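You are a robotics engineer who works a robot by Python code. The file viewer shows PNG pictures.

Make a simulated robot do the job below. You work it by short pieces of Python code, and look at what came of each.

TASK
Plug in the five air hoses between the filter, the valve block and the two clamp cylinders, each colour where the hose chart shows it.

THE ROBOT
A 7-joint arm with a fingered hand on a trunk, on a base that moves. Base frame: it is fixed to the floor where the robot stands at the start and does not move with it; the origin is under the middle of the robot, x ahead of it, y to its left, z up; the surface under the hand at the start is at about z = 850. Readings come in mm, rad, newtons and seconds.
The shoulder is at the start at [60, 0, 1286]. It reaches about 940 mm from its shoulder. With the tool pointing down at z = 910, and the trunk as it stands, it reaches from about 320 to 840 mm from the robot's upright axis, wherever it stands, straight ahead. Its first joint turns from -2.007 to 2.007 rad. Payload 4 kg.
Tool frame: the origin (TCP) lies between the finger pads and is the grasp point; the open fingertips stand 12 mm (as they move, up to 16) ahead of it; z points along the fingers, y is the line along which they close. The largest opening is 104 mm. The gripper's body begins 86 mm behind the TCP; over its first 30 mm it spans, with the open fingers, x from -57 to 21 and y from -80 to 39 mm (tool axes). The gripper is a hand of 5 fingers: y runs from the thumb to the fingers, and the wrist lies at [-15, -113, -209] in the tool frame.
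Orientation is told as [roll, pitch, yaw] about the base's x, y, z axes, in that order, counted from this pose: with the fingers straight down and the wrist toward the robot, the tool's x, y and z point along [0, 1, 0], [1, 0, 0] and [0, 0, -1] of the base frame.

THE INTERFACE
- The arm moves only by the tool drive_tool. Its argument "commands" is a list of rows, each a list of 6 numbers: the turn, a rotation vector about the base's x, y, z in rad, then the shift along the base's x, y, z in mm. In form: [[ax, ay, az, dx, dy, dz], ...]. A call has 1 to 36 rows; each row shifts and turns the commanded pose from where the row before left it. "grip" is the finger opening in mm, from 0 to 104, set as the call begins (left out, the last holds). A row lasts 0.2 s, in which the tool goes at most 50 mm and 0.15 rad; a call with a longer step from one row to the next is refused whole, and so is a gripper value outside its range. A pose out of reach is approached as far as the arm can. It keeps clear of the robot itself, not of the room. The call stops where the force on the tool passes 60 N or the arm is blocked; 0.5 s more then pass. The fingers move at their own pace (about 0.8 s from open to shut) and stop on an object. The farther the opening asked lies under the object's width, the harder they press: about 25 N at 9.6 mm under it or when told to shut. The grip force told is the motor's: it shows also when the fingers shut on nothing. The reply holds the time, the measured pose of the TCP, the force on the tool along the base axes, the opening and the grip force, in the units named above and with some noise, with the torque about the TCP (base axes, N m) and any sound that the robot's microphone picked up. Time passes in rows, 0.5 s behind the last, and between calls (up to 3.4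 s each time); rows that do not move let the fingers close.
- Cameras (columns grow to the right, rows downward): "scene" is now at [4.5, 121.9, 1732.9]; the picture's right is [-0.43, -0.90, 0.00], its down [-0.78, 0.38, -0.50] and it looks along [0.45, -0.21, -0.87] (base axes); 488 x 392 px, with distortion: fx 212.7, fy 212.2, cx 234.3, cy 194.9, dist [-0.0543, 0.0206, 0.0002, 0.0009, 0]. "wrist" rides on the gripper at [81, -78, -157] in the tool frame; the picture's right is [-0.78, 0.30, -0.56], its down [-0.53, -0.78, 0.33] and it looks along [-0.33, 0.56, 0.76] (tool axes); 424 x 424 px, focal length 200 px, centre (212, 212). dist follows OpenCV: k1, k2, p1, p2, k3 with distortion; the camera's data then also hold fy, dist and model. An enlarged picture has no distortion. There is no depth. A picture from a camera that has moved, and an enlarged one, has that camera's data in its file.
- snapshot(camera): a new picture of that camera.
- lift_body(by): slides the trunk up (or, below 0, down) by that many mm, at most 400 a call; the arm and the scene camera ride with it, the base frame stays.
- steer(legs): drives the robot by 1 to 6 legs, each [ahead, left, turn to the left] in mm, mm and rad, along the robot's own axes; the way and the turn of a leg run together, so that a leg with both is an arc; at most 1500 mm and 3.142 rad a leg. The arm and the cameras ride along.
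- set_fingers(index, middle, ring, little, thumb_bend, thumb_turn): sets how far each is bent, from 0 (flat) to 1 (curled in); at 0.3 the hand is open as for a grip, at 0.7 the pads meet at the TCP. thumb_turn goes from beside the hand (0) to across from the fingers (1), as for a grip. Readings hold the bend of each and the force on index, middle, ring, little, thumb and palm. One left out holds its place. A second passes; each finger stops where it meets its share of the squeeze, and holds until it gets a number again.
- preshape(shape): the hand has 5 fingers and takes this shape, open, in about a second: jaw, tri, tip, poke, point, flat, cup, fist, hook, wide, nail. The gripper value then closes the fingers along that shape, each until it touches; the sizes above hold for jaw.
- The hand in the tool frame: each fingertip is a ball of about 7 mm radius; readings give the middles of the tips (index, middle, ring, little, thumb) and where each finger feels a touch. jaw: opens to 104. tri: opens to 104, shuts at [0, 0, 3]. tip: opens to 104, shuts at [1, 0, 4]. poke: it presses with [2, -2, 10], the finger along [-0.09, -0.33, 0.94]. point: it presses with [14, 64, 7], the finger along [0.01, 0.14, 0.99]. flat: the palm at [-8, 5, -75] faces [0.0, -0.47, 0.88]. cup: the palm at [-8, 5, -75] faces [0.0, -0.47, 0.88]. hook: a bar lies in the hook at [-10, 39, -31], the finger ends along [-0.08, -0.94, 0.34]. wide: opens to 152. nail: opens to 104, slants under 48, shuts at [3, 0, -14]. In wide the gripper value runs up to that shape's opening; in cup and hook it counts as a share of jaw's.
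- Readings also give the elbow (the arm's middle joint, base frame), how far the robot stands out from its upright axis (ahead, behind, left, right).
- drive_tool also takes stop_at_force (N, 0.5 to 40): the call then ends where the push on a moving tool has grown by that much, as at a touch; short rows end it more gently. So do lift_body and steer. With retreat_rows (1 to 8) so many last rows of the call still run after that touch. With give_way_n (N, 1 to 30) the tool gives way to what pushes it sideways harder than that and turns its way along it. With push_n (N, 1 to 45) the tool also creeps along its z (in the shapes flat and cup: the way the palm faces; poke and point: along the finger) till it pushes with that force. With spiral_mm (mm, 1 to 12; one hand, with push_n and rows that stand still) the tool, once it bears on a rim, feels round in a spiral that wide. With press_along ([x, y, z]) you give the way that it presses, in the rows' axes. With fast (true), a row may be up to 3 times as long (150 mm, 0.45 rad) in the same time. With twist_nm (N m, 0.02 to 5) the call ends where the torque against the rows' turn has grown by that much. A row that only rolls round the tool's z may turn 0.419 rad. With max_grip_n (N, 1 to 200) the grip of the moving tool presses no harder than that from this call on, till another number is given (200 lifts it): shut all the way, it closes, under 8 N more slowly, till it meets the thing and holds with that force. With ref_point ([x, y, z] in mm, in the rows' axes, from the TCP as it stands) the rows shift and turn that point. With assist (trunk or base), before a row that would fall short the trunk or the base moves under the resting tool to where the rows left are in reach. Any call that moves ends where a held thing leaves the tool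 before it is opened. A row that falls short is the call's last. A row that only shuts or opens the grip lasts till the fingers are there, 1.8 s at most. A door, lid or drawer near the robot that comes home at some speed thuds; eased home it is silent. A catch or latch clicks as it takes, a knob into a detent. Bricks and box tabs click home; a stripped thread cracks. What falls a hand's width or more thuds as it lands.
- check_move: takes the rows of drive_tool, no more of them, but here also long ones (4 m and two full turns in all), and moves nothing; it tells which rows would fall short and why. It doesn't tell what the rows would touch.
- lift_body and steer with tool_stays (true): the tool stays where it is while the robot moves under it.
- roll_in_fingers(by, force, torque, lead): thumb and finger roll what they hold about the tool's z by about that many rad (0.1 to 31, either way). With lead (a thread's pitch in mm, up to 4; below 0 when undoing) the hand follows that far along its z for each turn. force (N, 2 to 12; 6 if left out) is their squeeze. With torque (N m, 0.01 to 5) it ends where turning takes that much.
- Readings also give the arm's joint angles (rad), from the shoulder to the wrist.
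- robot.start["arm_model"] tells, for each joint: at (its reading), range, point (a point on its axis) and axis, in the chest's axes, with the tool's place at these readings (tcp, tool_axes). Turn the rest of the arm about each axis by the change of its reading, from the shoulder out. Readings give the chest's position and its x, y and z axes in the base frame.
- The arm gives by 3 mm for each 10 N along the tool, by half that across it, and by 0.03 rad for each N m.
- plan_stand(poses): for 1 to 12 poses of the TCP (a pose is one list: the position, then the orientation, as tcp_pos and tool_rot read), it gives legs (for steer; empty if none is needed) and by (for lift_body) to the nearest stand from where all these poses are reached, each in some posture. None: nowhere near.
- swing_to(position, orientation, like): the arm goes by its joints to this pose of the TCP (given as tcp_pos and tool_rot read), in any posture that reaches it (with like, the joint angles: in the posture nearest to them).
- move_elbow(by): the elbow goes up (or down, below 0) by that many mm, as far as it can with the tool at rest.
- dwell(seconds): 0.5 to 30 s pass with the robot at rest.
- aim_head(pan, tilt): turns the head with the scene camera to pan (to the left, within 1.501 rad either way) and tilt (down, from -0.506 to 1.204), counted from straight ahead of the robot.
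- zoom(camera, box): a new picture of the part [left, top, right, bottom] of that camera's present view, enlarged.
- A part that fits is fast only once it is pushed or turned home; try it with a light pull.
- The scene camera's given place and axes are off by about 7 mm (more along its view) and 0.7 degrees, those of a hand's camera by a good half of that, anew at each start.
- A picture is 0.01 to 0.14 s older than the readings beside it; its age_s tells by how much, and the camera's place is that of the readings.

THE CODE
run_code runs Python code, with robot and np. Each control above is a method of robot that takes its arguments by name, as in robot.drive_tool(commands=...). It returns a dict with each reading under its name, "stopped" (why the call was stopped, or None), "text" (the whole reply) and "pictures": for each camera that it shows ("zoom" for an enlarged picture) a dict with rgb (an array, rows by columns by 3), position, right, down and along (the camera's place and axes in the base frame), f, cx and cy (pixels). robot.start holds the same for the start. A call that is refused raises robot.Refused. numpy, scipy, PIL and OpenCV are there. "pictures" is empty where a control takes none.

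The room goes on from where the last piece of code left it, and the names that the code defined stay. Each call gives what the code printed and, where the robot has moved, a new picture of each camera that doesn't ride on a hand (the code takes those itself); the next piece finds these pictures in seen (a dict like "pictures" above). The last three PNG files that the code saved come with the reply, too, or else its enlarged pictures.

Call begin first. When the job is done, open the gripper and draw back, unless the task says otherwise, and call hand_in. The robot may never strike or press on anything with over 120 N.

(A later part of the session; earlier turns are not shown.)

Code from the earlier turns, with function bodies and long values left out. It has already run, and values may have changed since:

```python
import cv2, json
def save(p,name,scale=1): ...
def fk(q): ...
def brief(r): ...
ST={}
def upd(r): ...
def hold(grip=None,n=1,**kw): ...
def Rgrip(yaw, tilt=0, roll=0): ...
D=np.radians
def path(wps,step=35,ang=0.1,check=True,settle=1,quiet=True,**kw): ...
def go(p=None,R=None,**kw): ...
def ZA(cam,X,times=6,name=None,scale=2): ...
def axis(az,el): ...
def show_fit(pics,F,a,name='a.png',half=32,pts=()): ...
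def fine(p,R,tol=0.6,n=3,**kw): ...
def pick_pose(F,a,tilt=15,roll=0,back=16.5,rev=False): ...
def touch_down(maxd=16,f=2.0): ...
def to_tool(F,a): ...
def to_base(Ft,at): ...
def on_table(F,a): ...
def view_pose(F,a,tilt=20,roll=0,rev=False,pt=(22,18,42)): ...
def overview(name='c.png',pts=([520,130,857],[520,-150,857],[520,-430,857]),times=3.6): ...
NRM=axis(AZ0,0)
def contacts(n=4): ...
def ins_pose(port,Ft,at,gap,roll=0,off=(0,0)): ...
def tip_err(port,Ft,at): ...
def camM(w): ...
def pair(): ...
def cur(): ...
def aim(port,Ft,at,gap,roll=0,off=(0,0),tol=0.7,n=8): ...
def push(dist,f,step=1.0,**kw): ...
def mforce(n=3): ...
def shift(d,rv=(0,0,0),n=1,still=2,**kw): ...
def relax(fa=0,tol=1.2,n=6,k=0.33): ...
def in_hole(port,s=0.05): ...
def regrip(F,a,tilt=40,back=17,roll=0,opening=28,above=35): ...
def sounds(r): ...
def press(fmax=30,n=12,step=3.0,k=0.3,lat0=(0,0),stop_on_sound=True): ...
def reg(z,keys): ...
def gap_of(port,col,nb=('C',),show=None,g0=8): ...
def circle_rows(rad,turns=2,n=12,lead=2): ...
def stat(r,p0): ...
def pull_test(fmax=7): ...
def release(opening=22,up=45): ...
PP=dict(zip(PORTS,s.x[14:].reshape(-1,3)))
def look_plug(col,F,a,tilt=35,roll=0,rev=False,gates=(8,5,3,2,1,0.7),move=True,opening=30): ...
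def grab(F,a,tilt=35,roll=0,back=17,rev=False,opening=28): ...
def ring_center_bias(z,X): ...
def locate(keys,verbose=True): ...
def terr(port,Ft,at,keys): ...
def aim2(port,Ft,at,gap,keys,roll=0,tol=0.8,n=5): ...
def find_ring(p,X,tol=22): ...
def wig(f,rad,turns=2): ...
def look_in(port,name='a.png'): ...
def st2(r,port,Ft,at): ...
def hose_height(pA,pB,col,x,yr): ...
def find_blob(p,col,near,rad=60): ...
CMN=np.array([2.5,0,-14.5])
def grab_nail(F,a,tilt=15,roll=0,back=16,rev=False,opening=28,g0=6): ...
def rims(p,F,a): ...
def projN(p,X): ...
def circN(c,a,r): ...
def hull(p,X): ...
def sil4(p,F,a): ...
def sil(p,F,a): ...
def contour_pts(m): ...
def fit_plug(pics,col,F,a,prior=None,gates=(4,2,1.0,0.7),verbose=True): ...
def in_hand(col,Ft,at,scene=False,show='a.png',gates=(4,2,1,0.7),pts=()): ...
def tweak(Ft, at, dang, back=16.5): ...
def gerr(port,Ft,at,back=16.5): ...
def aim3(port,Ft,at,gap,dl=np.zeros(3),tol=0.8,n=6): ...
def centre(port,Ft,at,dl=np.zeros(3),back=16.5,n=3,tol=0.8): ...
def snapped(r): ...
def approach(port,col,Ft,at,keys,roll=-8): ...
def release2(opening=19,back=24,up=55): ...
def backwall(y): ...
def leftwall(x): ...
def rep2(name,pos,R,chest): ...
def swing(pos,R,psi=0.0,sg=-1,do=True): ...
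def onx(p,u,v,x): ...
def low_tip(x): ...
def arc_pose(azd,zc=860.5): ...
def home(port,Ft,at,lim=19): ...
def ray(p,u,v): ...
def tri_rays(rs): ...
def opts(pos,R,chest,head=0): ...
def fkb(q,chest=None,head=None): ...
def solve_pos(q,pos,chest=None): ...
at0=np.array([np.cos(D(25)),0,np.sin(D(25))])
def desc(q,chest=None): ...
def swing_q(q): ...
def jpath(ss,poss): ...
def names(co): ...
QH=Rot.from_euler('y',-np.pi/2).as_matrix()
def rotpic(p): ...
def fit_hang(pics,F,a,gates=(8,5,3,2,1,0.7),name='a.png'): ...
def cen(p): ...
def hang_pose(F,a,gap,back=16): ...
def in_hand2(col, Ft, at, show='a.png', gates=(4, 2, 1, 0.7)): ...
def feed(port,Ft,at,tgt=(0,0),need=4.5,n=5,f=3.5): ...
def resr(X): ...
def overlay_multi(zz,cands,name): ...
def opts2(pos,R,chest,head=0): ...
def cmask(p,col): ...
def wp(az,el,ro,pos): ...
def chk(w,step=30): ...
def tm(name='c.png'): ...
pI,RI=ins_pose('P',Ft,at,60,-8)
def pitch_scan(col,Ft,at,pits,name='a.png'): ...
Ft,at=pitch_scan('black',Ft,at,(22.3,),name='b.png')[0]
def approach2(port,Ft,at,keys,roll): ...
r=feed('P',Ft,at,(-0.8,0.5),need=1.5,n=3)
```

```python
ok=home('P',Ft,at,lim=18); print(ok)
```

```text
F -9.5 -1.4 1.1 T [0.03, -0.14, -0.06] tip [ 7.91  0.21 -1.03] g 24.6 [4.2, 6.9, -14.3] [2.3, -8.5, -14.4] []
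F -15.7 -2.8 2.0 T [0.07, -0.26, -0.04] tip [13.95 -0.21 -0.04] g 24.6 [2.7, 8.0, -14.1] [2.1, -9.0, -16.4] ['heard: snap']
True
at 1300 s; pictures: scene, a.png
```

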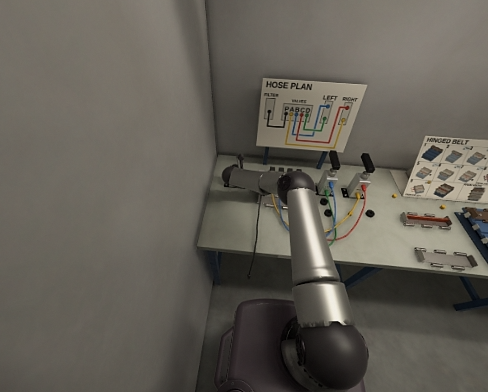

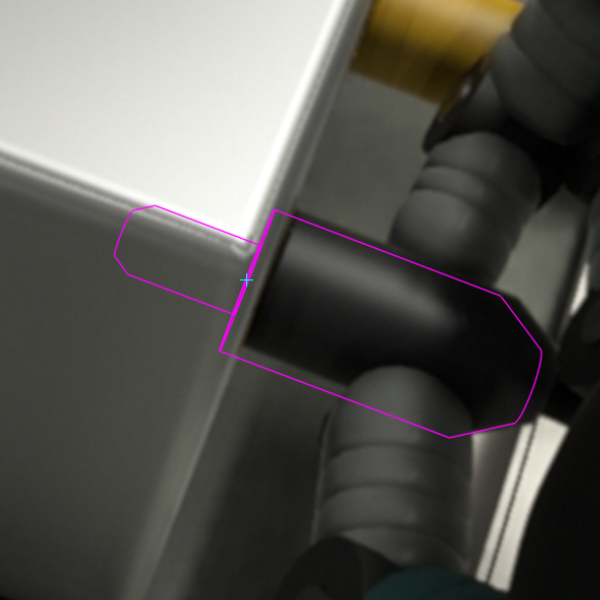

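```python
print(pull_test()); r=release2(opening=19,back=24,up=55)
p,R=cur(); r=go(p-NRM*50+[0,0,10],R,step=12,settle=2)
z=ZA('wrist',PP['P']-[10,20,0],3,'b.png',2)
r=go(np.array([430,60,1060.]),Rgrip(D(20),D(25)),step=25); brief(r)
zs1=ZA('scene',[230,100,760],4,'a.png',2)
```

```text
relaxed [-0.4   1.88 -0.33] [-0.01, -0.02, 0.04]
pull 9.4 N, moved -2.0 []
(np.float64(9.416649380168792), np.float64(-2.019000982519382))
relaxed [ 1.25 -0.85  0.76] [0.03, 0.01, -0.03]
open [0.6, 1.27, 0.83] [3.6, 0.0, 0.1, 0.0, 0.0, 0.1] 17.8
[0.0, 0.2, -0.4] [0.1, 0.1, 0.0, 0.0, 0.1, 0.1]
t:1317.5 | stopped:None | tcp_pos:[430.6, 58.1, 1058.5] | tool_rot:[0.437, 0.0, -1.228] | force:[-1.0, 0.2, -0.1] | ft_torque:[-0.01, 0.0, -0.02] | width:22.7 | grip_force:0.1 | finger forces:[0.1, 0.0, 0.0, 0.0, 0.1, 0.1] | joint angles:[0.312, 0.773, 0.976, 2.035, 1.492, -1.25, -0.166] | elbow:[197.8, -110.0, 1478.3] | robot x, y, heading:[-92.0, -32.6, -0.007] | chest position:[-90.4, -36.1, 1226.6]
  >> joints allow a turn about the tool's z of: [4.538, -5.585]
at 1318 s; pictures: scene, b.png, a.png
```

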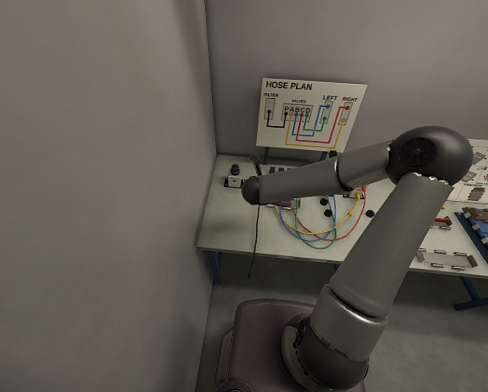

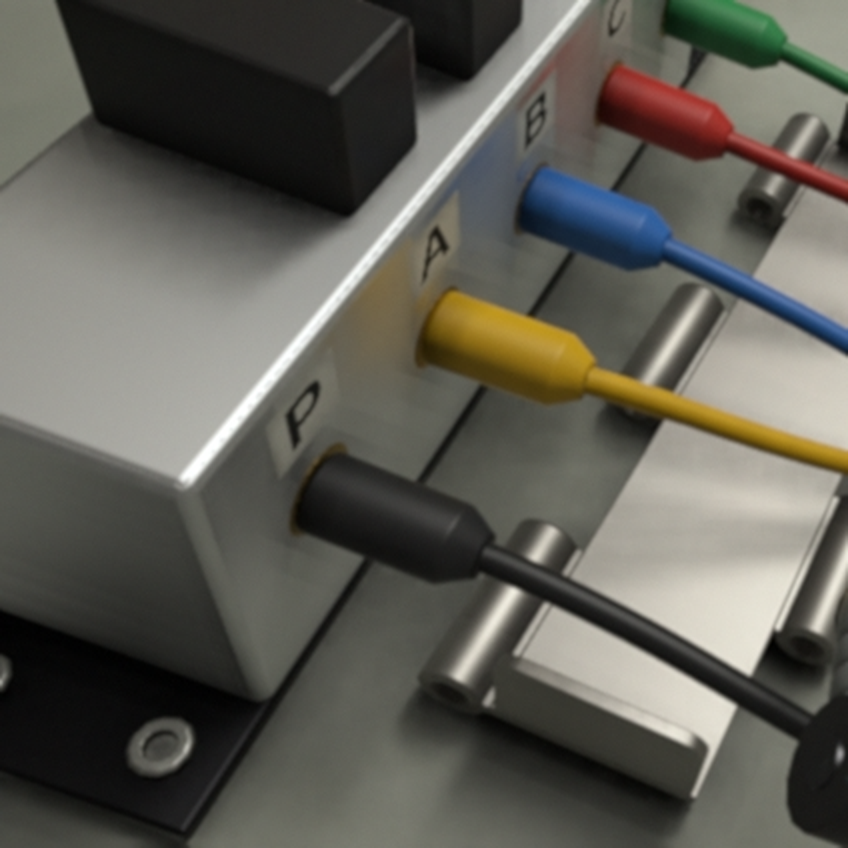

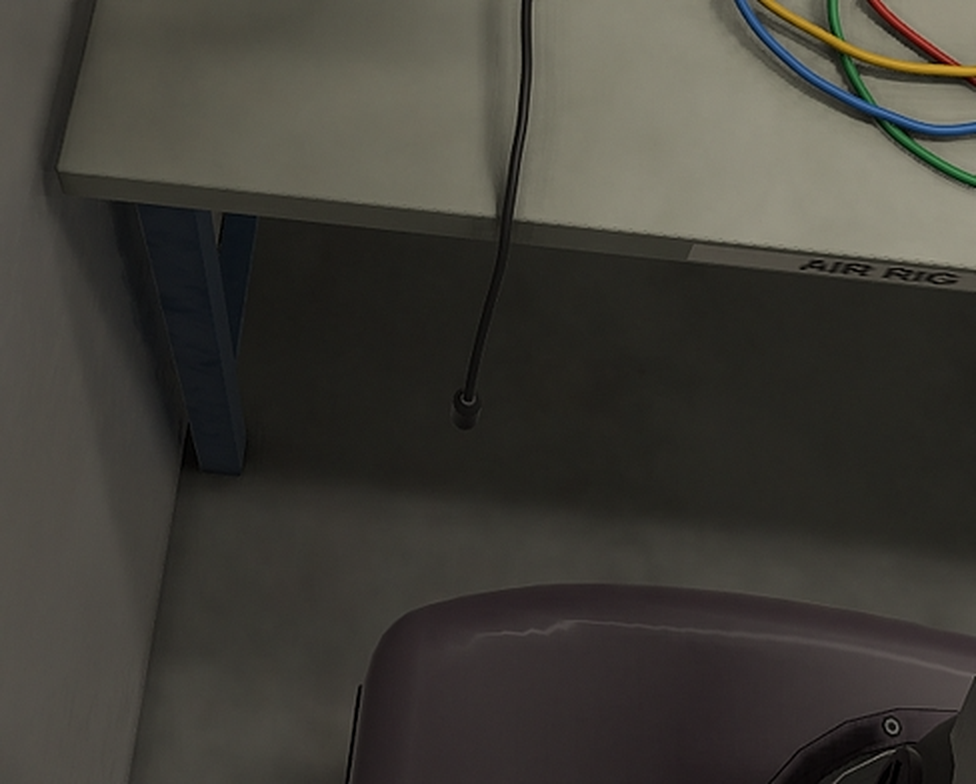

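```python
ra=ray(zs1,465/2,412/2)
r=upd(robot.steer(legs=[[-240,0,0]])); brief(r)
zs2=ZA('scene',ra[0]+ra[1]*(770-ra[0][2])/ra[1][2],5,'a.png',2)
print([np.round(ra[0]+ra[1]*(zz-ra[0][2])/ra[1][2]) for zz in (820,780,740)])
```

```text
t:1323.7 | stopped:stopped in leg 1: the robot was blocked (the scanner: something stands in the base's way); the commanded pose is now the measured one | tcp_pos:[192.4, 57.5, 1058.5] | tool_rot:[0.438, -0.001, -1.231] | force:[0.3, 0.4, -0.3] | ft_torque:[0.05, 0.02, -0.01] | width:22.7 | grip_force:0.0 | finger forces:[0.1, 0.0, 0.0, 0.0, 0.0, 0.0] | joint angles:[0.311, 0.773, 0.976, 2.035, 1.492, -1.251, -0.166] | elbow:[-38.3, -114.2, 1476.0] | robot x, y, heading:[-332.2, -36.2, -0.004] | chest position:[-330.3, -34.9, 1227.6]
  >> stops so far: 1
  >> stopped in leg 1: the robot was blocked (the scanner: something stands in the base's way); the commanded pose is now the measured one
[array([195., 111., 820.]), array([208., 110., 780.]), array([220., 109., 740.])]
at 1324 s; pictures: scene, a.png
```

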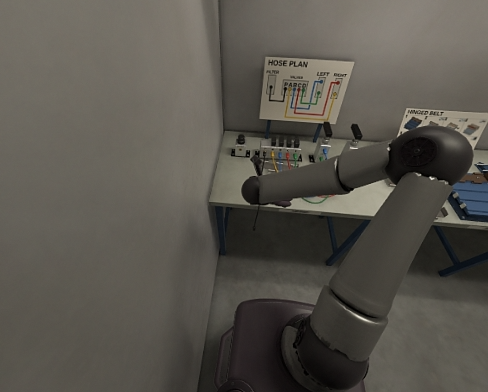

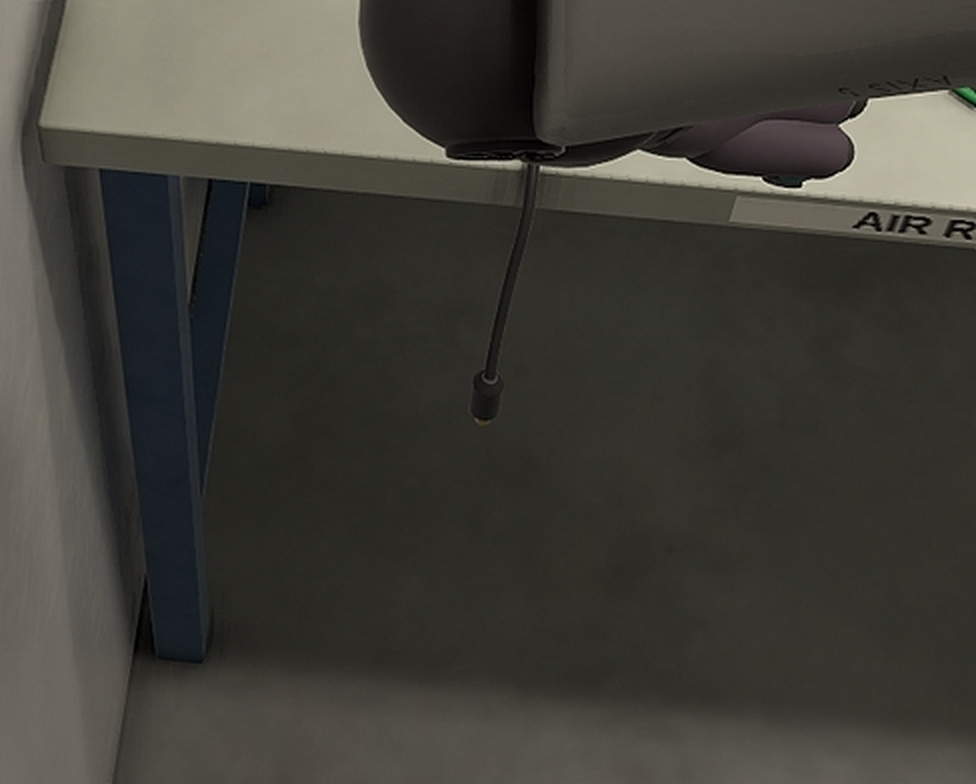

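```python
print(r['text'][:300], sounds(r))
rb=ray(zs2,486/2,398/2); Xh,e=tri_rays([ra,rb]); print(Xh,e)
for chest in ([-330,-35,1227],[-310,-35,1120]):
    print('chest',chest)
    for az,el,ro,pos in [(180,-90,0,Xh),(165,-90,0,Xh),(150,-50,0,[195,130,850]),(120,-20,0,[220,170,920]),(90,0,0,[290,210,950]),(45,0,10,[370,230,950])]:
        R=Rgrip(D(az),D(25+el),D(ro)); p=np.array(pos)-R@CMN
        print(az,el,ro,np.round(p+R@[-15,-113,-209]),np.round(p+R@[81,-78,-157])); opts2(p,R,chest)
```

```text
t: 1323.7
tcp_pos: [192.4, 57.5, 1058.5]
tool_rot: [0.438, -0.001, -1.231]
force: [0.3, 0.4, -0.3]
ft_torque: [0.05, 0.02, -0.01]
width: 22.7
grip_force: 0.0
shape: nail
bend: [0.71, 0.93, 0.95, 0.96, 0.5, 1.0]
finger forces: [0.1, 0.0, 0.0, 0.0, 0.0, 0.0]
fingertips: [[2.7, 18.5, -13.2], [-8.3, -4. ['stops so far: 1', "stopped in leg 1: the robot was blocked (the scanner: something stands in the base's way); the commanded pose is now the measured one"]
[216.62 109.4  750.3 ] [0.24459194115369398, 0.2445919411536844]
chest [-330, -35, 1227]
180 -90 0 [ 48.  -4. 848.] [ 54.  31. 739.]
   sg -1 -1.6:(0.4 -1.4 -0.3|226) -1.2:(0.2 -1.5 -0.5|217) -0.9:(-0.1 -1.5 -0.8|180) -0.5:(-0.3 -1.4 -1.0|119) -0.2:(-0.5 -1.4 -1.2|41) 0.2:(-0.7 -1.2 -1.5|-44) 0.5:(-0.8 -1.1 -1.6|-126) 0.9:(-1.0 -0.9 -1.8|-196) 1.2:(-1.1 -0.6 -2.0|-244) 1.6:(-1.2 -0.4 -2.2|-265)
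   sg 1 -0.2:(2.7 1.4 1.9|41) 0.2:(2.5 1.2 1.7|-44) 0.5:(2.3 1.1 1.5|-126) 0.9:(2.2 0.9 1.3|-196) 1.2:(2.0 0.6 1.1|-244) 1.6:(2.0 0.4 0.9|-265)
165 -90 0 [ 24.  44. 848.] [ 40.  76. 739.]
   sg -1 -1.6:(0.6 -1.1 -0.2|247) -1.2:(0.5 -1.2 -0.4|250) -0.9:(0.3 -1.3 -0.7|223) -0.5:(0.1 -1.4 -0.9|169) -0.2:(-0.1 -1.4 -1.2|96) 0.2:(-0.3 -1.3 -1.4|11) 0.5:(-0.4 -1.2 -1.7|-73) 0.9:(-0.6 -1.1 -1.9|-149) 1.2:(-0.7 -1.0 -2.2|-207) 1.6:(-0.8 -0.8 -2.4|-238)
   sg 1 -1.4:(-2.6 1.1 2.8|252) 0.5:(2.7 1.2 1.5|-73) 0.9:(2.6 1.1 1.2|-149) 1.2:(2.4 1.0 1.0|-207) 1.6:(2.3 0.8 0.7|-238)
150 -50 0 [  81.   65. 1034.] [ 42. 128. 946.]
   sg -1 -1.6:(-0.4 -1.2 0.9|286) -1.2:(-0.4 -1.0 0.6|282) -0.9:(-0.5 -0.9 0.3|246) -0.5:(-0.5 -0.8 0.0|182) -0.2:(-0.4 -0.7 -0.4|97) 0.2:(-0.2 -0.6 -0.8|3) 0.5:(0.0 -0.6 -1.4|-89) 0.9:(0.2 -0.6 -1.9|-169) 1.2:(0.4 -0.7 -2.3|-227) 1.6:(0.5 -0.8 -2.7|-256)
   sg 1 -1.4:(2.7 1.1 -2.3|288) -1.0:(2.7 1.0 -2.6|268) 1.2:(-2.7 0.7 0.8|-227) 1.6:(-2.7 0.8 0.4|-256)
120 -20 0 [ 139.   84. 1112.] [ 120.  188. 1069.]
   sg -1 -1.6:(-0.7 -1.3 1.9|285) -1.2:(-0.8 -1.1 1.7|276) -0.9:(-1.0 -0.9 1.4|236) -0.5:(-1.0 -0.6 1.2|171) -0.2:(-1.0 -0.4 0.9|88) 0.2:(-0.5 -0.2 0.2|-1) 0.5:(0.6 -0.2 -1.1|-89) 0.9:(1.0 -0.4 -1.8|-162) 1.2:(1.0 -0.7 -2.0|-214) 1.6:(0.9 -0.9 -2.3|-236)
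   sg 1 -1.6:(2.4 1.3 -1.3|285) -1.2:(2.3 1.1 -1.5|276) -0.9:(2.2 0.9 -1.7|236) -0.5:(2.1 0.6 -1.9|171) -0.2:(2.2 0.4 -2.2|88) 0.5:(-2.5 0.2 2.0|-89) 0.9:(-2.2 0.4 1.4|-162) 1.2:(-2.1 0.7 1.1|-214) 1.6:(-2.2 0.9 0.9|-236)
90 0 0 [ 177.  112. 1119.] [ 212.  221. 1112.]
   sg -1 -1.6:(-0.7 -1.1 2.5|279) -1.2:(-0.8 -0.9 2.3|270) -0.9:(-0.9 -0.7 2.1|234) -0.5:(-0.9 -0.5 1.8|174) -0.2:(-0.8 -0.3 1.4|97) 0.2:(-0.2 -0.2 0.5|14) 0.5:(0.6 -0.3 -0.5|-66) 0.9:(0.9 -0.5 -1.1|-134) 1.2:(0.9 -0.7 -1.4|-181) 1.6:(0.8 -0.8 -1.6|-202)
   sg 1 -1.6:(2.5 1.1 -0.6|279) -1.2:(2.3 0.9 -0.8|270) -0.9:(2.3 0.7 -1.1|234) -0.5:(2.2 0.5 -1.3|174) -0.2:(2.4 0.3 -1.7|97) 0.5:(-2.5 0.3 2.6|-66) 0.9:(-2.3 0.5 2.1|-134) 1.2:(-2.2 0.7 1.8|-181) 1.6:(-2.3 0.8 1.5|-202)
45 0 10 [ 243.  219. 1136.] [ 343.  272. 1123.]
   sg -1 -1.6:(-1.5 -0.8 -2.3|268) -1.2:(-1.8 -0.6 -2.3|262) -0.9:(-2.2 -0.5 -2.1|235) -0.2:(2.6 -0.4 -1.2|136) 0.2:(2.0 -0.5 -0.9|74) 0.5:(1.7 -0.7 -0.8|15) 0.9:(1.4 -0.9 -0.8|-34) 1.2:(1.1 -1.1 -0.9|-68) 1.6:(0.9 -1.3 -1.0|-83)
   sg 1 -1.6:(1.6 0.8 0.8|268) -1.2:(1.3 0.6 0.9|262) -0.9:(0.9 0.5 1.0|235) -0.5:(0.2 0.3 1.4|191) -0.2:(-0.6 0.4 2.0|136) 0.2:(-1.1 0.5 2.3|74) 0.5:(-1.5 0.7 2.4|15) 0.9:(-1.8 0.9 2.3|-34) 1.2:(-2.0 1.1 2.3|-68) 1.6:(-2.3 1.3 2.2|-83)
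chest [-310, -35, 1120]
180 -90 0 [ 48.  -4. 848.] [ 54.  31. 739.]
   sg -1 -1.6:(0.3 -1.5 -0.1|264) -1.2:(0.1 -1.6 -0.4|254) -0.9:(-0.1 -1.6 -0.7|210) -0.5:(-0.3 -1.5 -1.0|139) -0.2:(-0.5 -1.4 -1.2|49) 0.2:(-0.6 -1.2 -1.5|-49) 0.5:(-0.7 -1.1 -1.7|-144) 0.9:(-0.8 -0.9 -2.0|-224) 1.2:(-0.8 -0.7 -2.3|-279) 1.6:(-0.7 -0.5 -2.7|-303)
   sg 1 -0.3:(2.7 1.5 2.0|96) 0.0:(2.6 1.3 1.8|0) 0.3:(2.4 1.2 1.5|-98) 0.7:(2.4 1.0 1.3|-187) 1.0:(2.3 0.8 1.0|-255) 1.4:(2.4 0.6 0.7|-295)
165 -90 0 [ 24.  44. 848.] [ 40.  76. 739.]
   sg -1 -1.6:(0.4 -1.2 -0.0|282) -1.2:(0.3 -1.3 -0.3|284) -0.9:(0.2 -1.4 -0.6|252) -0.5:(0.1 -1.4 -0.9|190) -0.2:(-0.1 -1.4 -1.2|106) 0.2:(-0.2 -1.4 -1.5|9) 0.5:(-0.3 -1.3 -1.8|-87) 0.9:(-0.4 -1.2 -2.0|-173) 1.2:(-0.5 -1.0 -2.3|-238) 1.6:(-0.5 -0.9 -2.6|-273)
   sg 1 0.9:(2.7 1.2 1.1|-173) 1.2:(2.6 1.0 0.8|-238) 1.6:(2.6 0.9 0.5|-273)
150 -50 0 [  81.   65. 1034.] [ 42. 128. 946.]
   sg -1 -1.6:(-0.6 -1.3 1.0|303) -1.2:(-0.7 -1.1 0.8|293) -0.9:(-0.7 -0.9 0.5|249) -0.5:(-0.7 -0.7 0.2|177) -0.2:(-0.5 -0.5 -0.2|85) 0.2:(-0.2 -0.4 -0.8|-14) 0.5:(0.3 -0.5 -1.5|-110) 0.9:(0.6 -0.6 -2.1|-192) 1.2:(0.7 -0.8 -2.5|-248) 1.6:(0.7 -1.0 -2.8|-273)
   sg 1 -1.6:(2.5 1.3 -2.1|303) -1.2:(2.5 1.1 -2.4|293) -0.9:(2.4 0.9 -2.6|249) 0.7:(-2.7 0.5 1.3|-154) 1.0:(-2.5 0.7 0.9|-224) 1.4:(-2.4 0.9 0.5|-265)
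120 -20 0 [ 139.   84. 1112.] [ 120.  188. 1069.]
   sg -1 -1.6:(-0.9 -1.4 1.9|296) -1.2:(-1.1 -1.2 1.8|280) -0.9:(-1.2 -0.9 1.6|234) -0.5:(-1.3 -0.6 1.5|161) -0.2:(-1.4 -0.3 1.4|73) 0.2:(-1.5 -0.1 1.2|-21) 0.5:(1.5 -0.2 -1.9|-110) 0.9:(1.4 -0.5 -2.0|-183) 1.2:(1.3 -0.8 -2.1|-231) 1.6:(1.1 -1.0 -2.3|-248)
   sg 1 -1.6:(2.2 1.4 -1.2|296) -1.2:(2.1 1.2 -1.4|280) -0.9:(1.9 0.9 -1.5|234) -0.5:(1.8 0.6 -1.6|161) -0.2:(1.7 0.3 -1.7|73) 0.2:(1.7 0.1 -1.9|-21) 0.5:(-1.7 0.2 1.2|-110) 0.9:(-1.8 0.5 1.1|-183) 1.2:(-1.9 0.8 1.0|-231) 1.6:(-2.0 1.0 0.9|-248)
90 0 0 [ 177.  112. 1119.] [ 212.  221. 1112.]
   sg -1 -1.6:(-0.9 -1.2 2.6|291) -1.2:(-1.0 -1.0 2.5|276) -0.9:(-1.2 -0.8 2.3|232) -0.5:(-1.2 -0.5 2.1|165) -0.2:(-1.3 -0.3 1.9|82) 0.2:(0.1 -0.0 0.3|-5) 0.5:(1.3 -0.3 -1.1|-87) 0.9:(1.2 -0.5 -1.3|-155) 1.2:(1.1 -0.8 -1.5|-199) 1.6:(1.0 -1.0 -1.6|-214)
   sg 1 -1.6:(2.3 1.2 -0.5|291) -1.2:(2.1 1.0 -0.7|276) -0.9:(2.0 0.8 -0.8|232) -0.5:(1.9 0.5 -1.0|165) -0.2:(1.9 0.3 -1.2|82) 0.3:(-2.0 0.1 2.3|-47) 0.7:(-1.9 0.4 1.9|-123) 1.0:(-1.9 0.6 1.7|-180) 1.4:(-2.1 0.9 1.6|-210)
45 0 10 [ 243.  219. 1136.] [ 343.  272. 1123.]
   sg -1 -1.6:(-1.6 -1.0 -2.4|281) -1.2:(-1.9 -0.8 -2.3|269) -0.9:(-2.3 -0.6 -2.2|235) -0.2:(2.7 -0.5 -1.3|122) 0.2:(2.2 -0.6 -1.0|56) 0.5:(1.8 -0.8 -0.9|-5) 0.9:(1.5 -1.0 -0.9|-55) 1.2:(1.3 -1.2 -0.9|-87) 1.6:(1.0 -1.4 -1.0|-97)
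   sg 1 -1.6:(1.6 1.0 0.8|281) -1.2:(1.3 0.8 0.8|269) -0.9:(0.9 0.6 1.0|235) -0.5:(0.3 0.5 1.3|184) -0.2:(-0.4 0.5 1.8|122) 0.2:(-1.0 0.6 2.1|56) 0.5:(-1.3 0.8 2.3|-5) 0.9:(-1.6 1.0 2.3|-55) 1.2:(-1.9 1.2 2.2|-87) 1.6:(-2.1 1.4 2.1|-97)
at 1324 s; pictures: none, as the robot has not moved
```

```python
r=upd(robot.lift_body(by=-60,tool_stays=True))
w=[wp(55,0,0,[200,110,1020]),wp(90,0,0,[190,140,1000]),wp(120,-20,0,[165,140,950]),wp(150,-50,0,[140,125,870]),wp(180,-90,0,[142,100,775])]
chk(w)
r=path(w[:3],step=20,ang=0.1,grip=30); brief(r)
r=path(w[3:],step=20,ang=0.1,settle=3); brief(r)
zw=ZA('wrist',Xh,2.5,'a.png',2); zs=ZA('scene',Xh,6,'b.png',2)
```

```text
28 every row is in reach

t:1329.9 | stopped:None | tcp_pos:[163.9, 139.9, 932.4] | tool_rot:[0.091, -0.001, 0.521] | force:[0.9, 0.5, -0.1] | ft_torque:[-0.01, -0.01, -0.03] | width:29.2 | grip_force:0.0 | finger forces:[0.0, 0.0, 0.0, 0.0, 0.0, 0.0] | joint angles:[0.34, 0.77, 0.712, 2.046, 0.81, -0.185, -1.265] | elbow:[-41.3, -116.2, 1419.0] | robot x, y, heading:[-332.3, -36.2, -0.004] | chest position:[-329.5, -34.3, 1167.9]
  >> joints allow a turn about the tool's z of: [6.109, -3.491]
  >> stops so far: 1
t:1333.9 | stopped:None | tcp_pos:[155.8, 101.9, 771.4] | tool_rot:[-1.14, -0.004, 1.573] | force:[-0.5, -0.2, 0.1] | ft_torque:[-0.01, 0.01, 0.0] | width:29.2 | grip_force:0.1 | finger forces:[0.0, 0.0, 0.1, 0.0, 0.0, 0.1] | joint angles:[0.349, 1.513, 0.34, 2.004, -0.775, -1.199, -1.829] | elbow:[58.7, -156.3, 1180.1] | robot x, y, heading:[-332.3, -36.2, -0.004] | chest position:[-329.4, -36.1, 1161.9]
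  >> mean force: [0.09, -0.11, -0.04]
  >> joints allow a turn about the tool's z of: [0.873, -2.793]
  >> stops so far: 1
at 1334 s; pictures: scene, a.png, b.png
```

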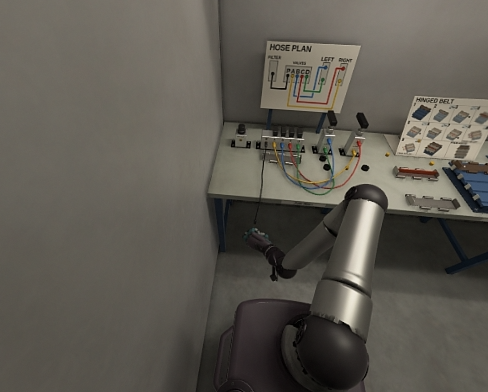

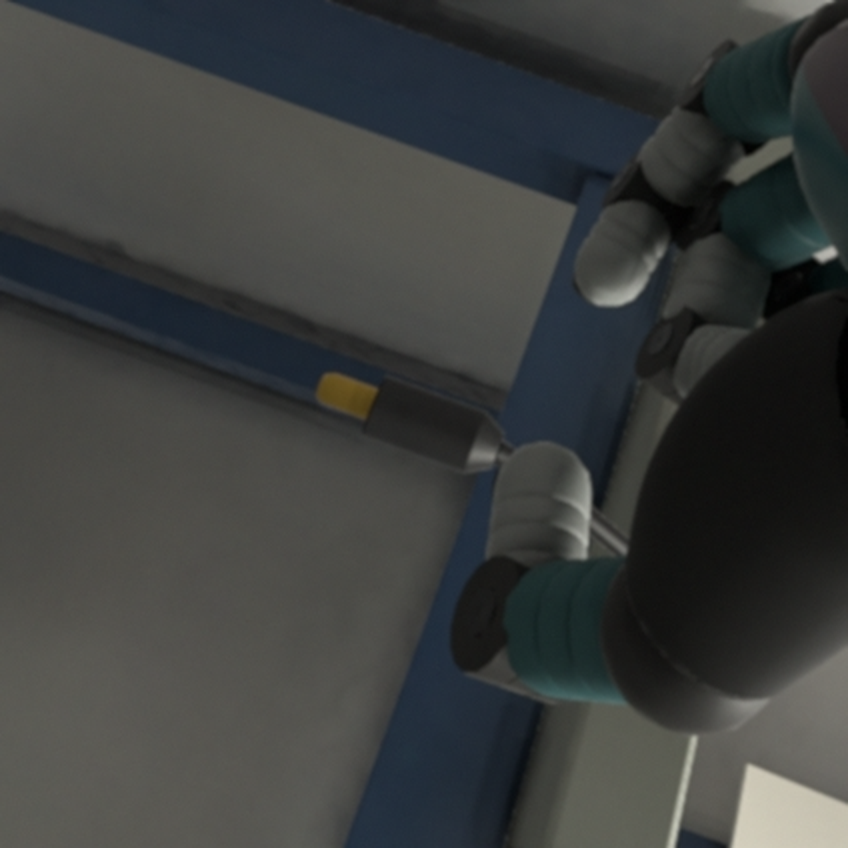

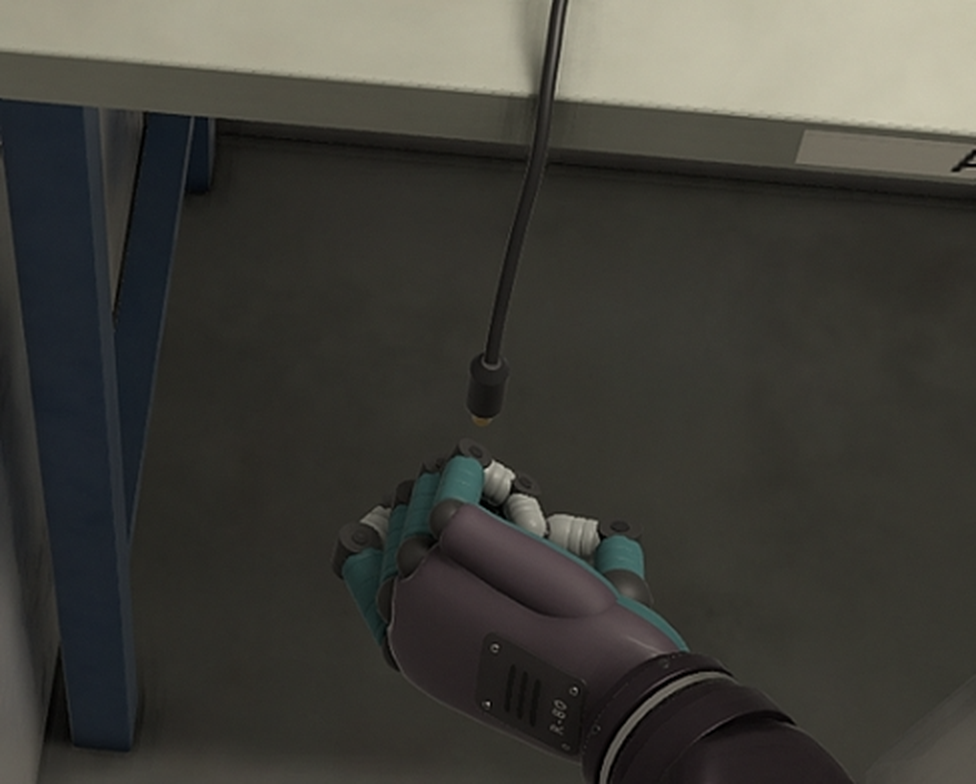

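```python
def fit_hang(pics,F,a,gates=(8,5,3,2,1,0.7),name='a.png',col='none'):
    ps=[rotpic(p) for p in pics]; a0=QH@a
    Fr,ar=fit_plug(ps,col,QH@F,a0,gates=gates,verbose=True,prior=lambda F_,a_:list((a_-a0)[1:]/0.08))
    qs=[dict(q,rgb=(255*(q['rgb']/255.)**0.6).astype(np.uint8)) for q in ps]
    show_fit(qs,Fr,ar,name,half=35); F,a=QH.T@Fr,QH.T@ar; print('F',F,'a',a); return F,a
def cenb(p):
    m=cmask(p,'brass'); n_,lab,st_,ce=cv2.connectedComponentsWithStats(m); i=1+np.argmax(st_[1:,4]); return ray(p,*ce[i])
pA,RA=cur(); views=[]
for d in ([30,15,-20],[30,-45,-25],[30,50,-10],[42,10,-22]):
    go(pA+d,RA,step=15,settle=3); views.append(ZA('wrist',Xh-[0,0,8],4))
Xc,e=tri_rays([cenb(p) for p in views]); print(Xc,e)
Xs,e=tri_rays([cenb(p) for p in views]+[ray(zs,481/2,416/2)]); print(Xs,e)
Fh,ah=fit_hang(views,Xc+[0,0,7],np.array([0,0,-1.]),gates=(4,2,1,0.7))
```

```text
[216.49 110.47 730.93] [0.22968516756724167, 0.09254714433203395, 0.7417329944250458, 0.4701962878397783]
[215.38 109.97 731.03] [0.27869299064999603, 0.24054018023665735, 0.8089594708600799, 0.43133567511757365, 0.28847761595724875]
fit F [-738.  111.  218.] az -0.5 el -2.1 n [170, 144, 162, 177] rms [0.18, 0.33, 0.41, 0.24]
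F [217.96 110.95 738.  ] a [-0.04 -0.01 -1.  ]
at 1340 s; pictures: scene
```

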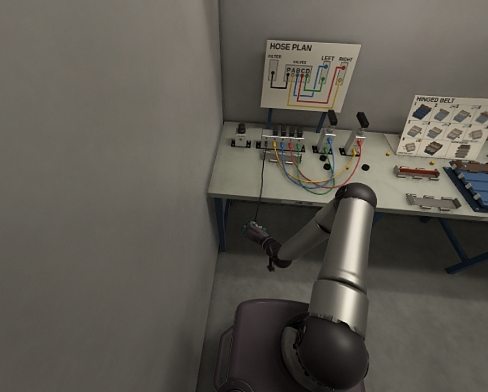

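```python
Fh=np.array([217.0,110.6,738.]); 
qs=[rotpic(dict(q,rgb=(255*(q['rgb']/255.)**0.6).astype(np.uint8))) for q in views[1:]]; show_fit(qs,QH@Fh,QH@ah,'c.png',half=35)
p,R,n=hang_pose(Fh,ah,25); r=go(p,R,step=8,settle=1,grip=28)
p,R,n=hang_pose(Fh,ah,0)
r=go(p-n*6,R,step=4,settle=1); fine(p,R,tol=1.0)
v1=ZA('wrist',Fh-ah*6,4,'b.png',1)
r=hold(0,8,max_grip_n=4); print(r['width'],r['grip_force'],r.get('touch'),r['fingertips'][0],r['fingertips'][4])
Ft,at=in_hand2('none',CMN+at0*16,at0,gates=(6,4,2,1,0.7))
```

```text
10.4 3.8 [[4.0, 6.4, -13.1], None, None, None, [3.8, -8.9, -14.5]] [4.2, 12.4, -13.0] [2.2, -14.8, -15.2]
fit F [18.8 -0.9 -6.6] az 0.1 el 24.1 n [253] rms [0.17]
tool F [18.76 -0.93 -6.55] pitch 24.1 yaw 0.1 grip back 16.8 axis-mid [-0.13  0.02  0.28] axis-tips [-0.22  0.24  0.5 ] contacts [[4.1, 7.1, -12.8], [3.1, -9.1, -14.6]]
at 1348 s; pictures: scene, c.png, b.png, a.png
```

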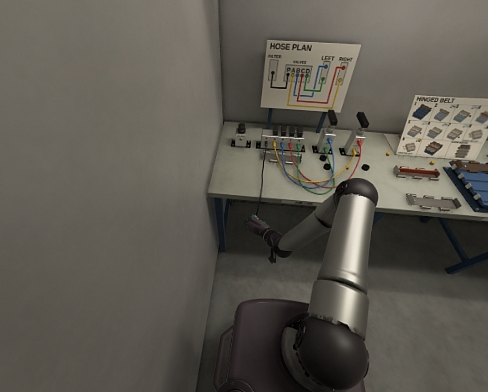

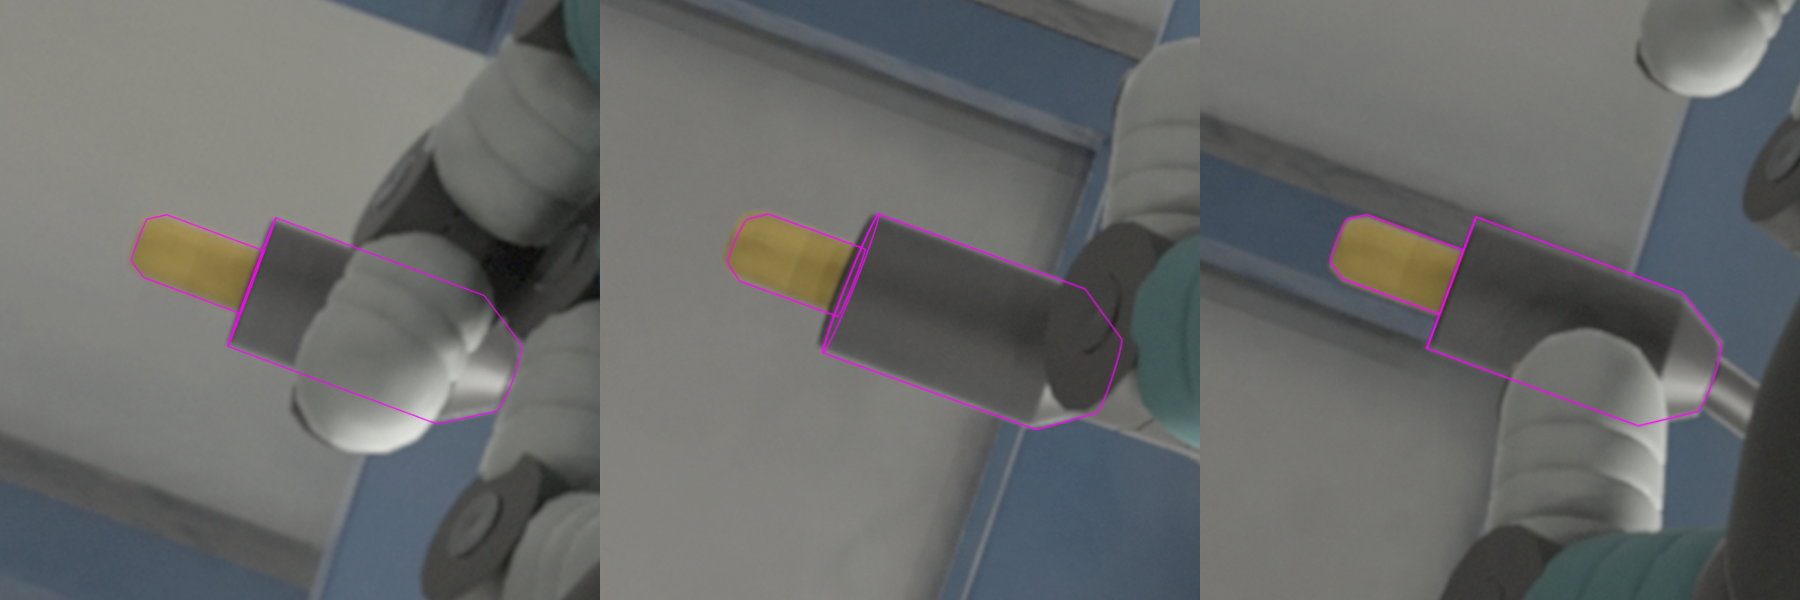

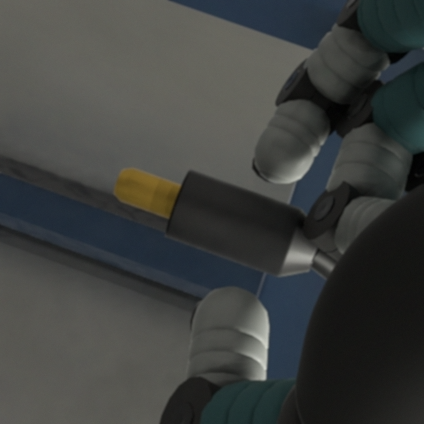

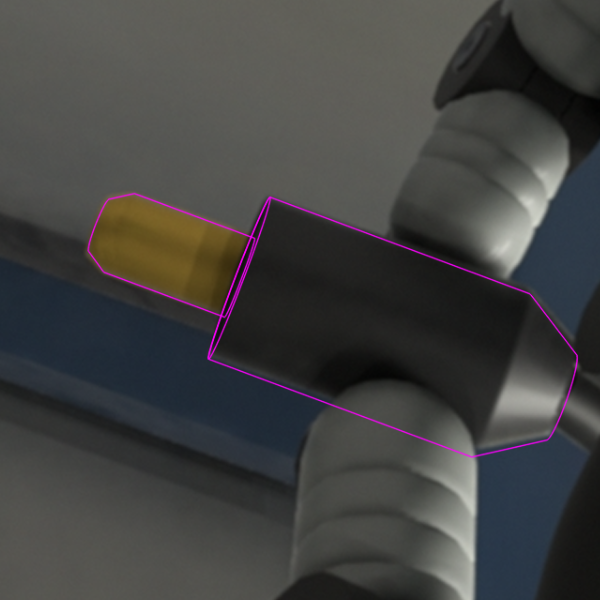

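```python
r=hold(0,5,max_grip_n=200); print(r['width'],r['grip_force'],r.get('touch'))
w=[wp(178,-78,0,[208,113,785]),wp(165,-55,0,[205,125,840]),wp(145,-30,0,[222,150,900]),wp(115,-10,0,[265,185,945]),wp(85,0,0,[325,205,965])]
chk(w)
r=path(w[:3],step=12,ang=0.07,stop_at_force=6); brief(r)
if not r['stopped']:
    r=path(w[3:],step=12,ang=0.07,settle=2); brief(r)
z=ZA('scene',[420,170,900],2.8,'a.png',2)
```

```text
7.8 25.1 [[3.1, 7.1, -12.8], None, None, None, [2.6, -8.8, -14.7]]
19 every row is in reach

t:1356.0 | stopped:None | tcp_pos:[226.4, 149.3, 888.0] | tool_rot:[-0.089, -0.005, 0.961] | force:[-0.6, 0.1, -0.5] | ft_torque:[-0.04, -0.01, 0.02] | width:7.7 | grip_force:25.1 | finger forces:[23.3, 0.1, 0.0, 0.1, 23.4, 0.0] | joint angles:[0.232, 0.92, 0.588, 1.784, 0.0, 0.037, -0.958] | elbow:[0.1, -98.5, 1369.2] | robot x, y, heading:[-332.3, -36.2, -0.004] | chest position:[-328.8, -34.5, 1156.6]
  >> touch: [[3.3, 7.7, -13.6], -, -, -, [2.8, -8.6, -15.1]]
  >> joints allow a turn about the tool's z of: [6.283, -2.967]
  >> stops so far: 1
t:1359.9 | stopped:None | tcp_pos:[325.6, 207.1, 950.2] | tool_rot:[0.432, 0.002, -0.091] | force:[0.5, 0.4, -0.1] | ft_torque:[0.02, -0.01, 0.04] | width:7.7 | grip_force:25.5 | finger forces:[23.3, 0.0, 0.1, 0.1, 23.5, 0.0] | joint angles:[-0.188, 0.859, 0.18, 1.56, 0.648, -0.03, -0.168] | elbow:[-12.2, 13.0, 1391.6] | robot x, y, heading:[-332.3, -36.2, -0.004] | chest position:[-329.7, -35.1, 1164.8]
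  >> mean force: [0.13, -0.13, -0.24]
  >> touch: [[3.0, 6.7, -13.1], -, -, -, [3.5, -9.4, -14.5]]
  >> joints allow a turn about the tool's z of: [2.269, -2.618]
  >> stops so far: 1
at 1360 s; pictures: scene, a.png
```

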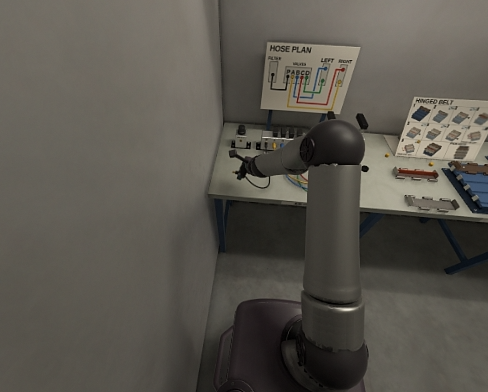

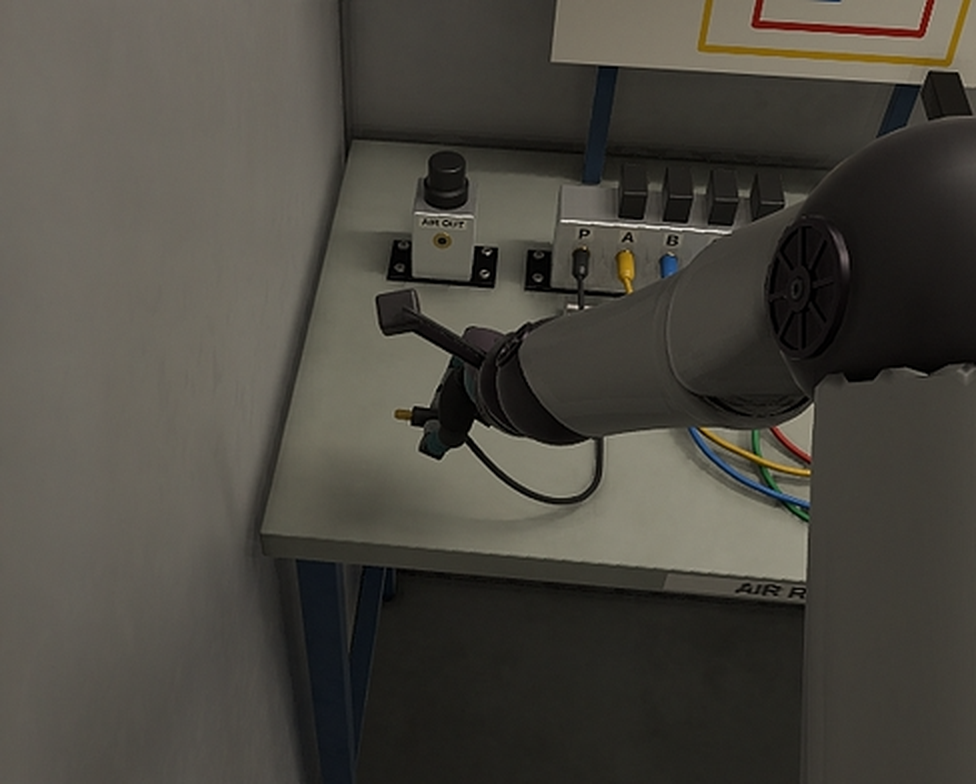

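```python
r=upd(robot.lift_body(by=65,tool_stays=True))
r=upd(robot.steer(legs=[[250,-70,0]],tool_stays=True)); brief(r)
w=[wp(55,0,10,[390,220,965]),wp(25,0,18,[460,228,950])]
chk(w)
r=path(w[:1],step=12,ang=0.07,settle=1); brief(r)
if ST['elbow'][1]<200:
    r=path(w[1:],step=12,ang=0.07,settle=1); brief(r)
print(fkb(np.array(ST['joint angles']))[2][5])
```

```text
t:1367.3 | stopped:None | tcp_pos:[328.6, 210.0, 950.8] | tool_rot:[0.434, 0.003, -0.087] | force:[-0.4, 0.2, 0.2] | ft_torque:[-0.01, 0.0, 0.03] | width:7.7 | grip_force:24.6 | finger forces:[23.4, 0.0, 0.0, 0.0, 23.5, 0.0] | joint angles:[-0.255, 0.892, 0.585, 2.164, 0.677, -0.801, -0.024] | elbow:[243.8, -37.7, 1443.7] | robot x, y, heading:[-77.6, -106.5, -0.008] | chest position:[-76.1, -104.7, 1227.6]
  >> touch: [[2.3, 6.1, -13.5], -, -, -, [2.2, -9.3, -15.3]]
  >> stops so far: 1
8 every row is in reach

t:1369.3 | stopped:None | tcp_pos:[390.3, 223.2, 950.9] | tool_rot:[0.43, 0.174, -0.612] | force:[0.2, 1.3, -0.3] | ft_torque:[-0.02, -0.01, 0.01] | width:7.8 | grip_force:24.9 | finger forces:[24.0, 0.0, 0.1, 0.0, 23.9, 0.0] | joint angles:[-0.328, 0.927, 0.588, 1.883, 1.332, -0.794, -0.131] | elbow:[247.2, -16.8, 1439.5] | robot x, y, heading:[-77.7, -106.5, -0.008] | chest position:[-76.0, -104.4, 1227.6]
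  >> touch: [[4.0, 6.3, -13.0], -, -, -, [2.6, -9.0, -15.0]]
  >> joints allow a turn about the tool's z of: [4.887, -6.283]
  >> stops so far: 1
t:1371.5 | stopped:None | tcp_pos:[462.7, 233.7, 937.5] | tool_rot:[0.438, 0.312, -1.14] | force:[-0.8, 0.1, -0.1] | ft_torque:[-0.01, 0.02, 0.0] | width:7.8 | grip_force:25.1 | finger forces:[23.9, 0.1, 0.0, 0.0, 23.8, 0.0] | joint angles:[-0.337, 1.082, 0.625, 1.527, 1.7, -0.953, -0.094] | elbow:[274.9, -4.6, 1394.0] | robot x, y, heading:[-77.7, -106.5, -0.008] | chest position:[-75.8, -104.4, 1227.7]
  >> touch: [[4.0, 5.9, -13.7], -, -, -, [3.9, -8.8, -15.2]]
  >> joints allow a turn about the tool's z of: [4.189, -6.283]
  >> stops so far: 1
[ 348.7   236.29 1149.06]
at 1371 s; pictures: scene
```

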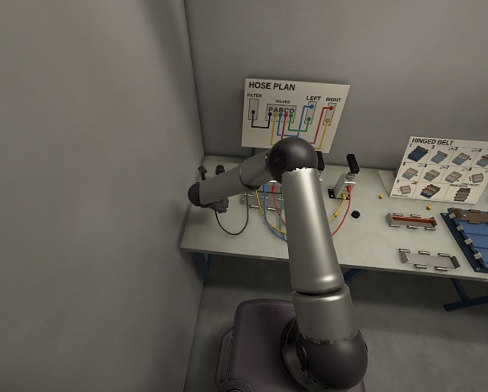

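```python
r=upd(robot.steer(legs=[[55,30,0]],tool_stays=True))
pI,RI=ins_pose('F',Ft,at,60,22); print('wrist',pI+RI@[-15,-113,-209],'cam',pI+RI@[81,-78,-157])
r=go(pI+[0,0,12],RI,step=10,ang=0.07,settle=3); brief(r)
cand=pitch_scan('black',Ft,at,(26,22,18))
```

```text
wrist [ 430.27  268.55 1105.84] cam [ 540.24  243.66 1085.05]
t:1375.7 | stopped:None | tcp_pos:[530.5, 238.5, 905.9] | tool_rot:[0.421, 0.381, -1.531] | force:[-0.7, -0.2, -0.2] | ft_torque:[0.02, 0.01, -0.01] | width:8.0 | grip_force:24.9 | finger forces:[24.8, 0.0, 0.0, 0.0, 24.6, 0.0] | joint angles:[-0.337, 1.18, 0.611, 1.407, 1.826, -1.033, 0.133] | elbow:[341.0, 28.8, 1361.5] | robot x, y, heading:[-23.2, -79.1, -0.002] | chest position:[-22.4, -75.0, 1227.2]
  >> mean force: [0.01, 0.07, -0.36]
  >> touch: [[3.6, 6.4, -14.3], -, -, -, [2.9, -9.1, -15.4]]
  >> joints allow a turn about the tool's z of: [3.84, -6.283]
  >> stops so far: 1
fit F [545.8 234.8 918.8] az 4.5 el -1.1 n [306, 428] rms [0.17, 0.27]
26 [18.65 -1.5  -6.81] [31.23 -1.85 -0.68] -1.4
fit F [546.  235.  920.3] az 4.9 el 3.4 n [306, 426] rms [0.27, 0.27]
22 [19.42 -2.22 -7.99] [32.38 -3.08 -2.75] -3.5
fit F [545.6 235.  921.6] az 5.2 el 7.8 n [271, 433] rms [0.32, 0.29]
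18 [19.49 -2.76 -9.16] [32.74 -4.08 -4.86] -5.4
at 1377 s; pictures: scene, a.png, b.png
```

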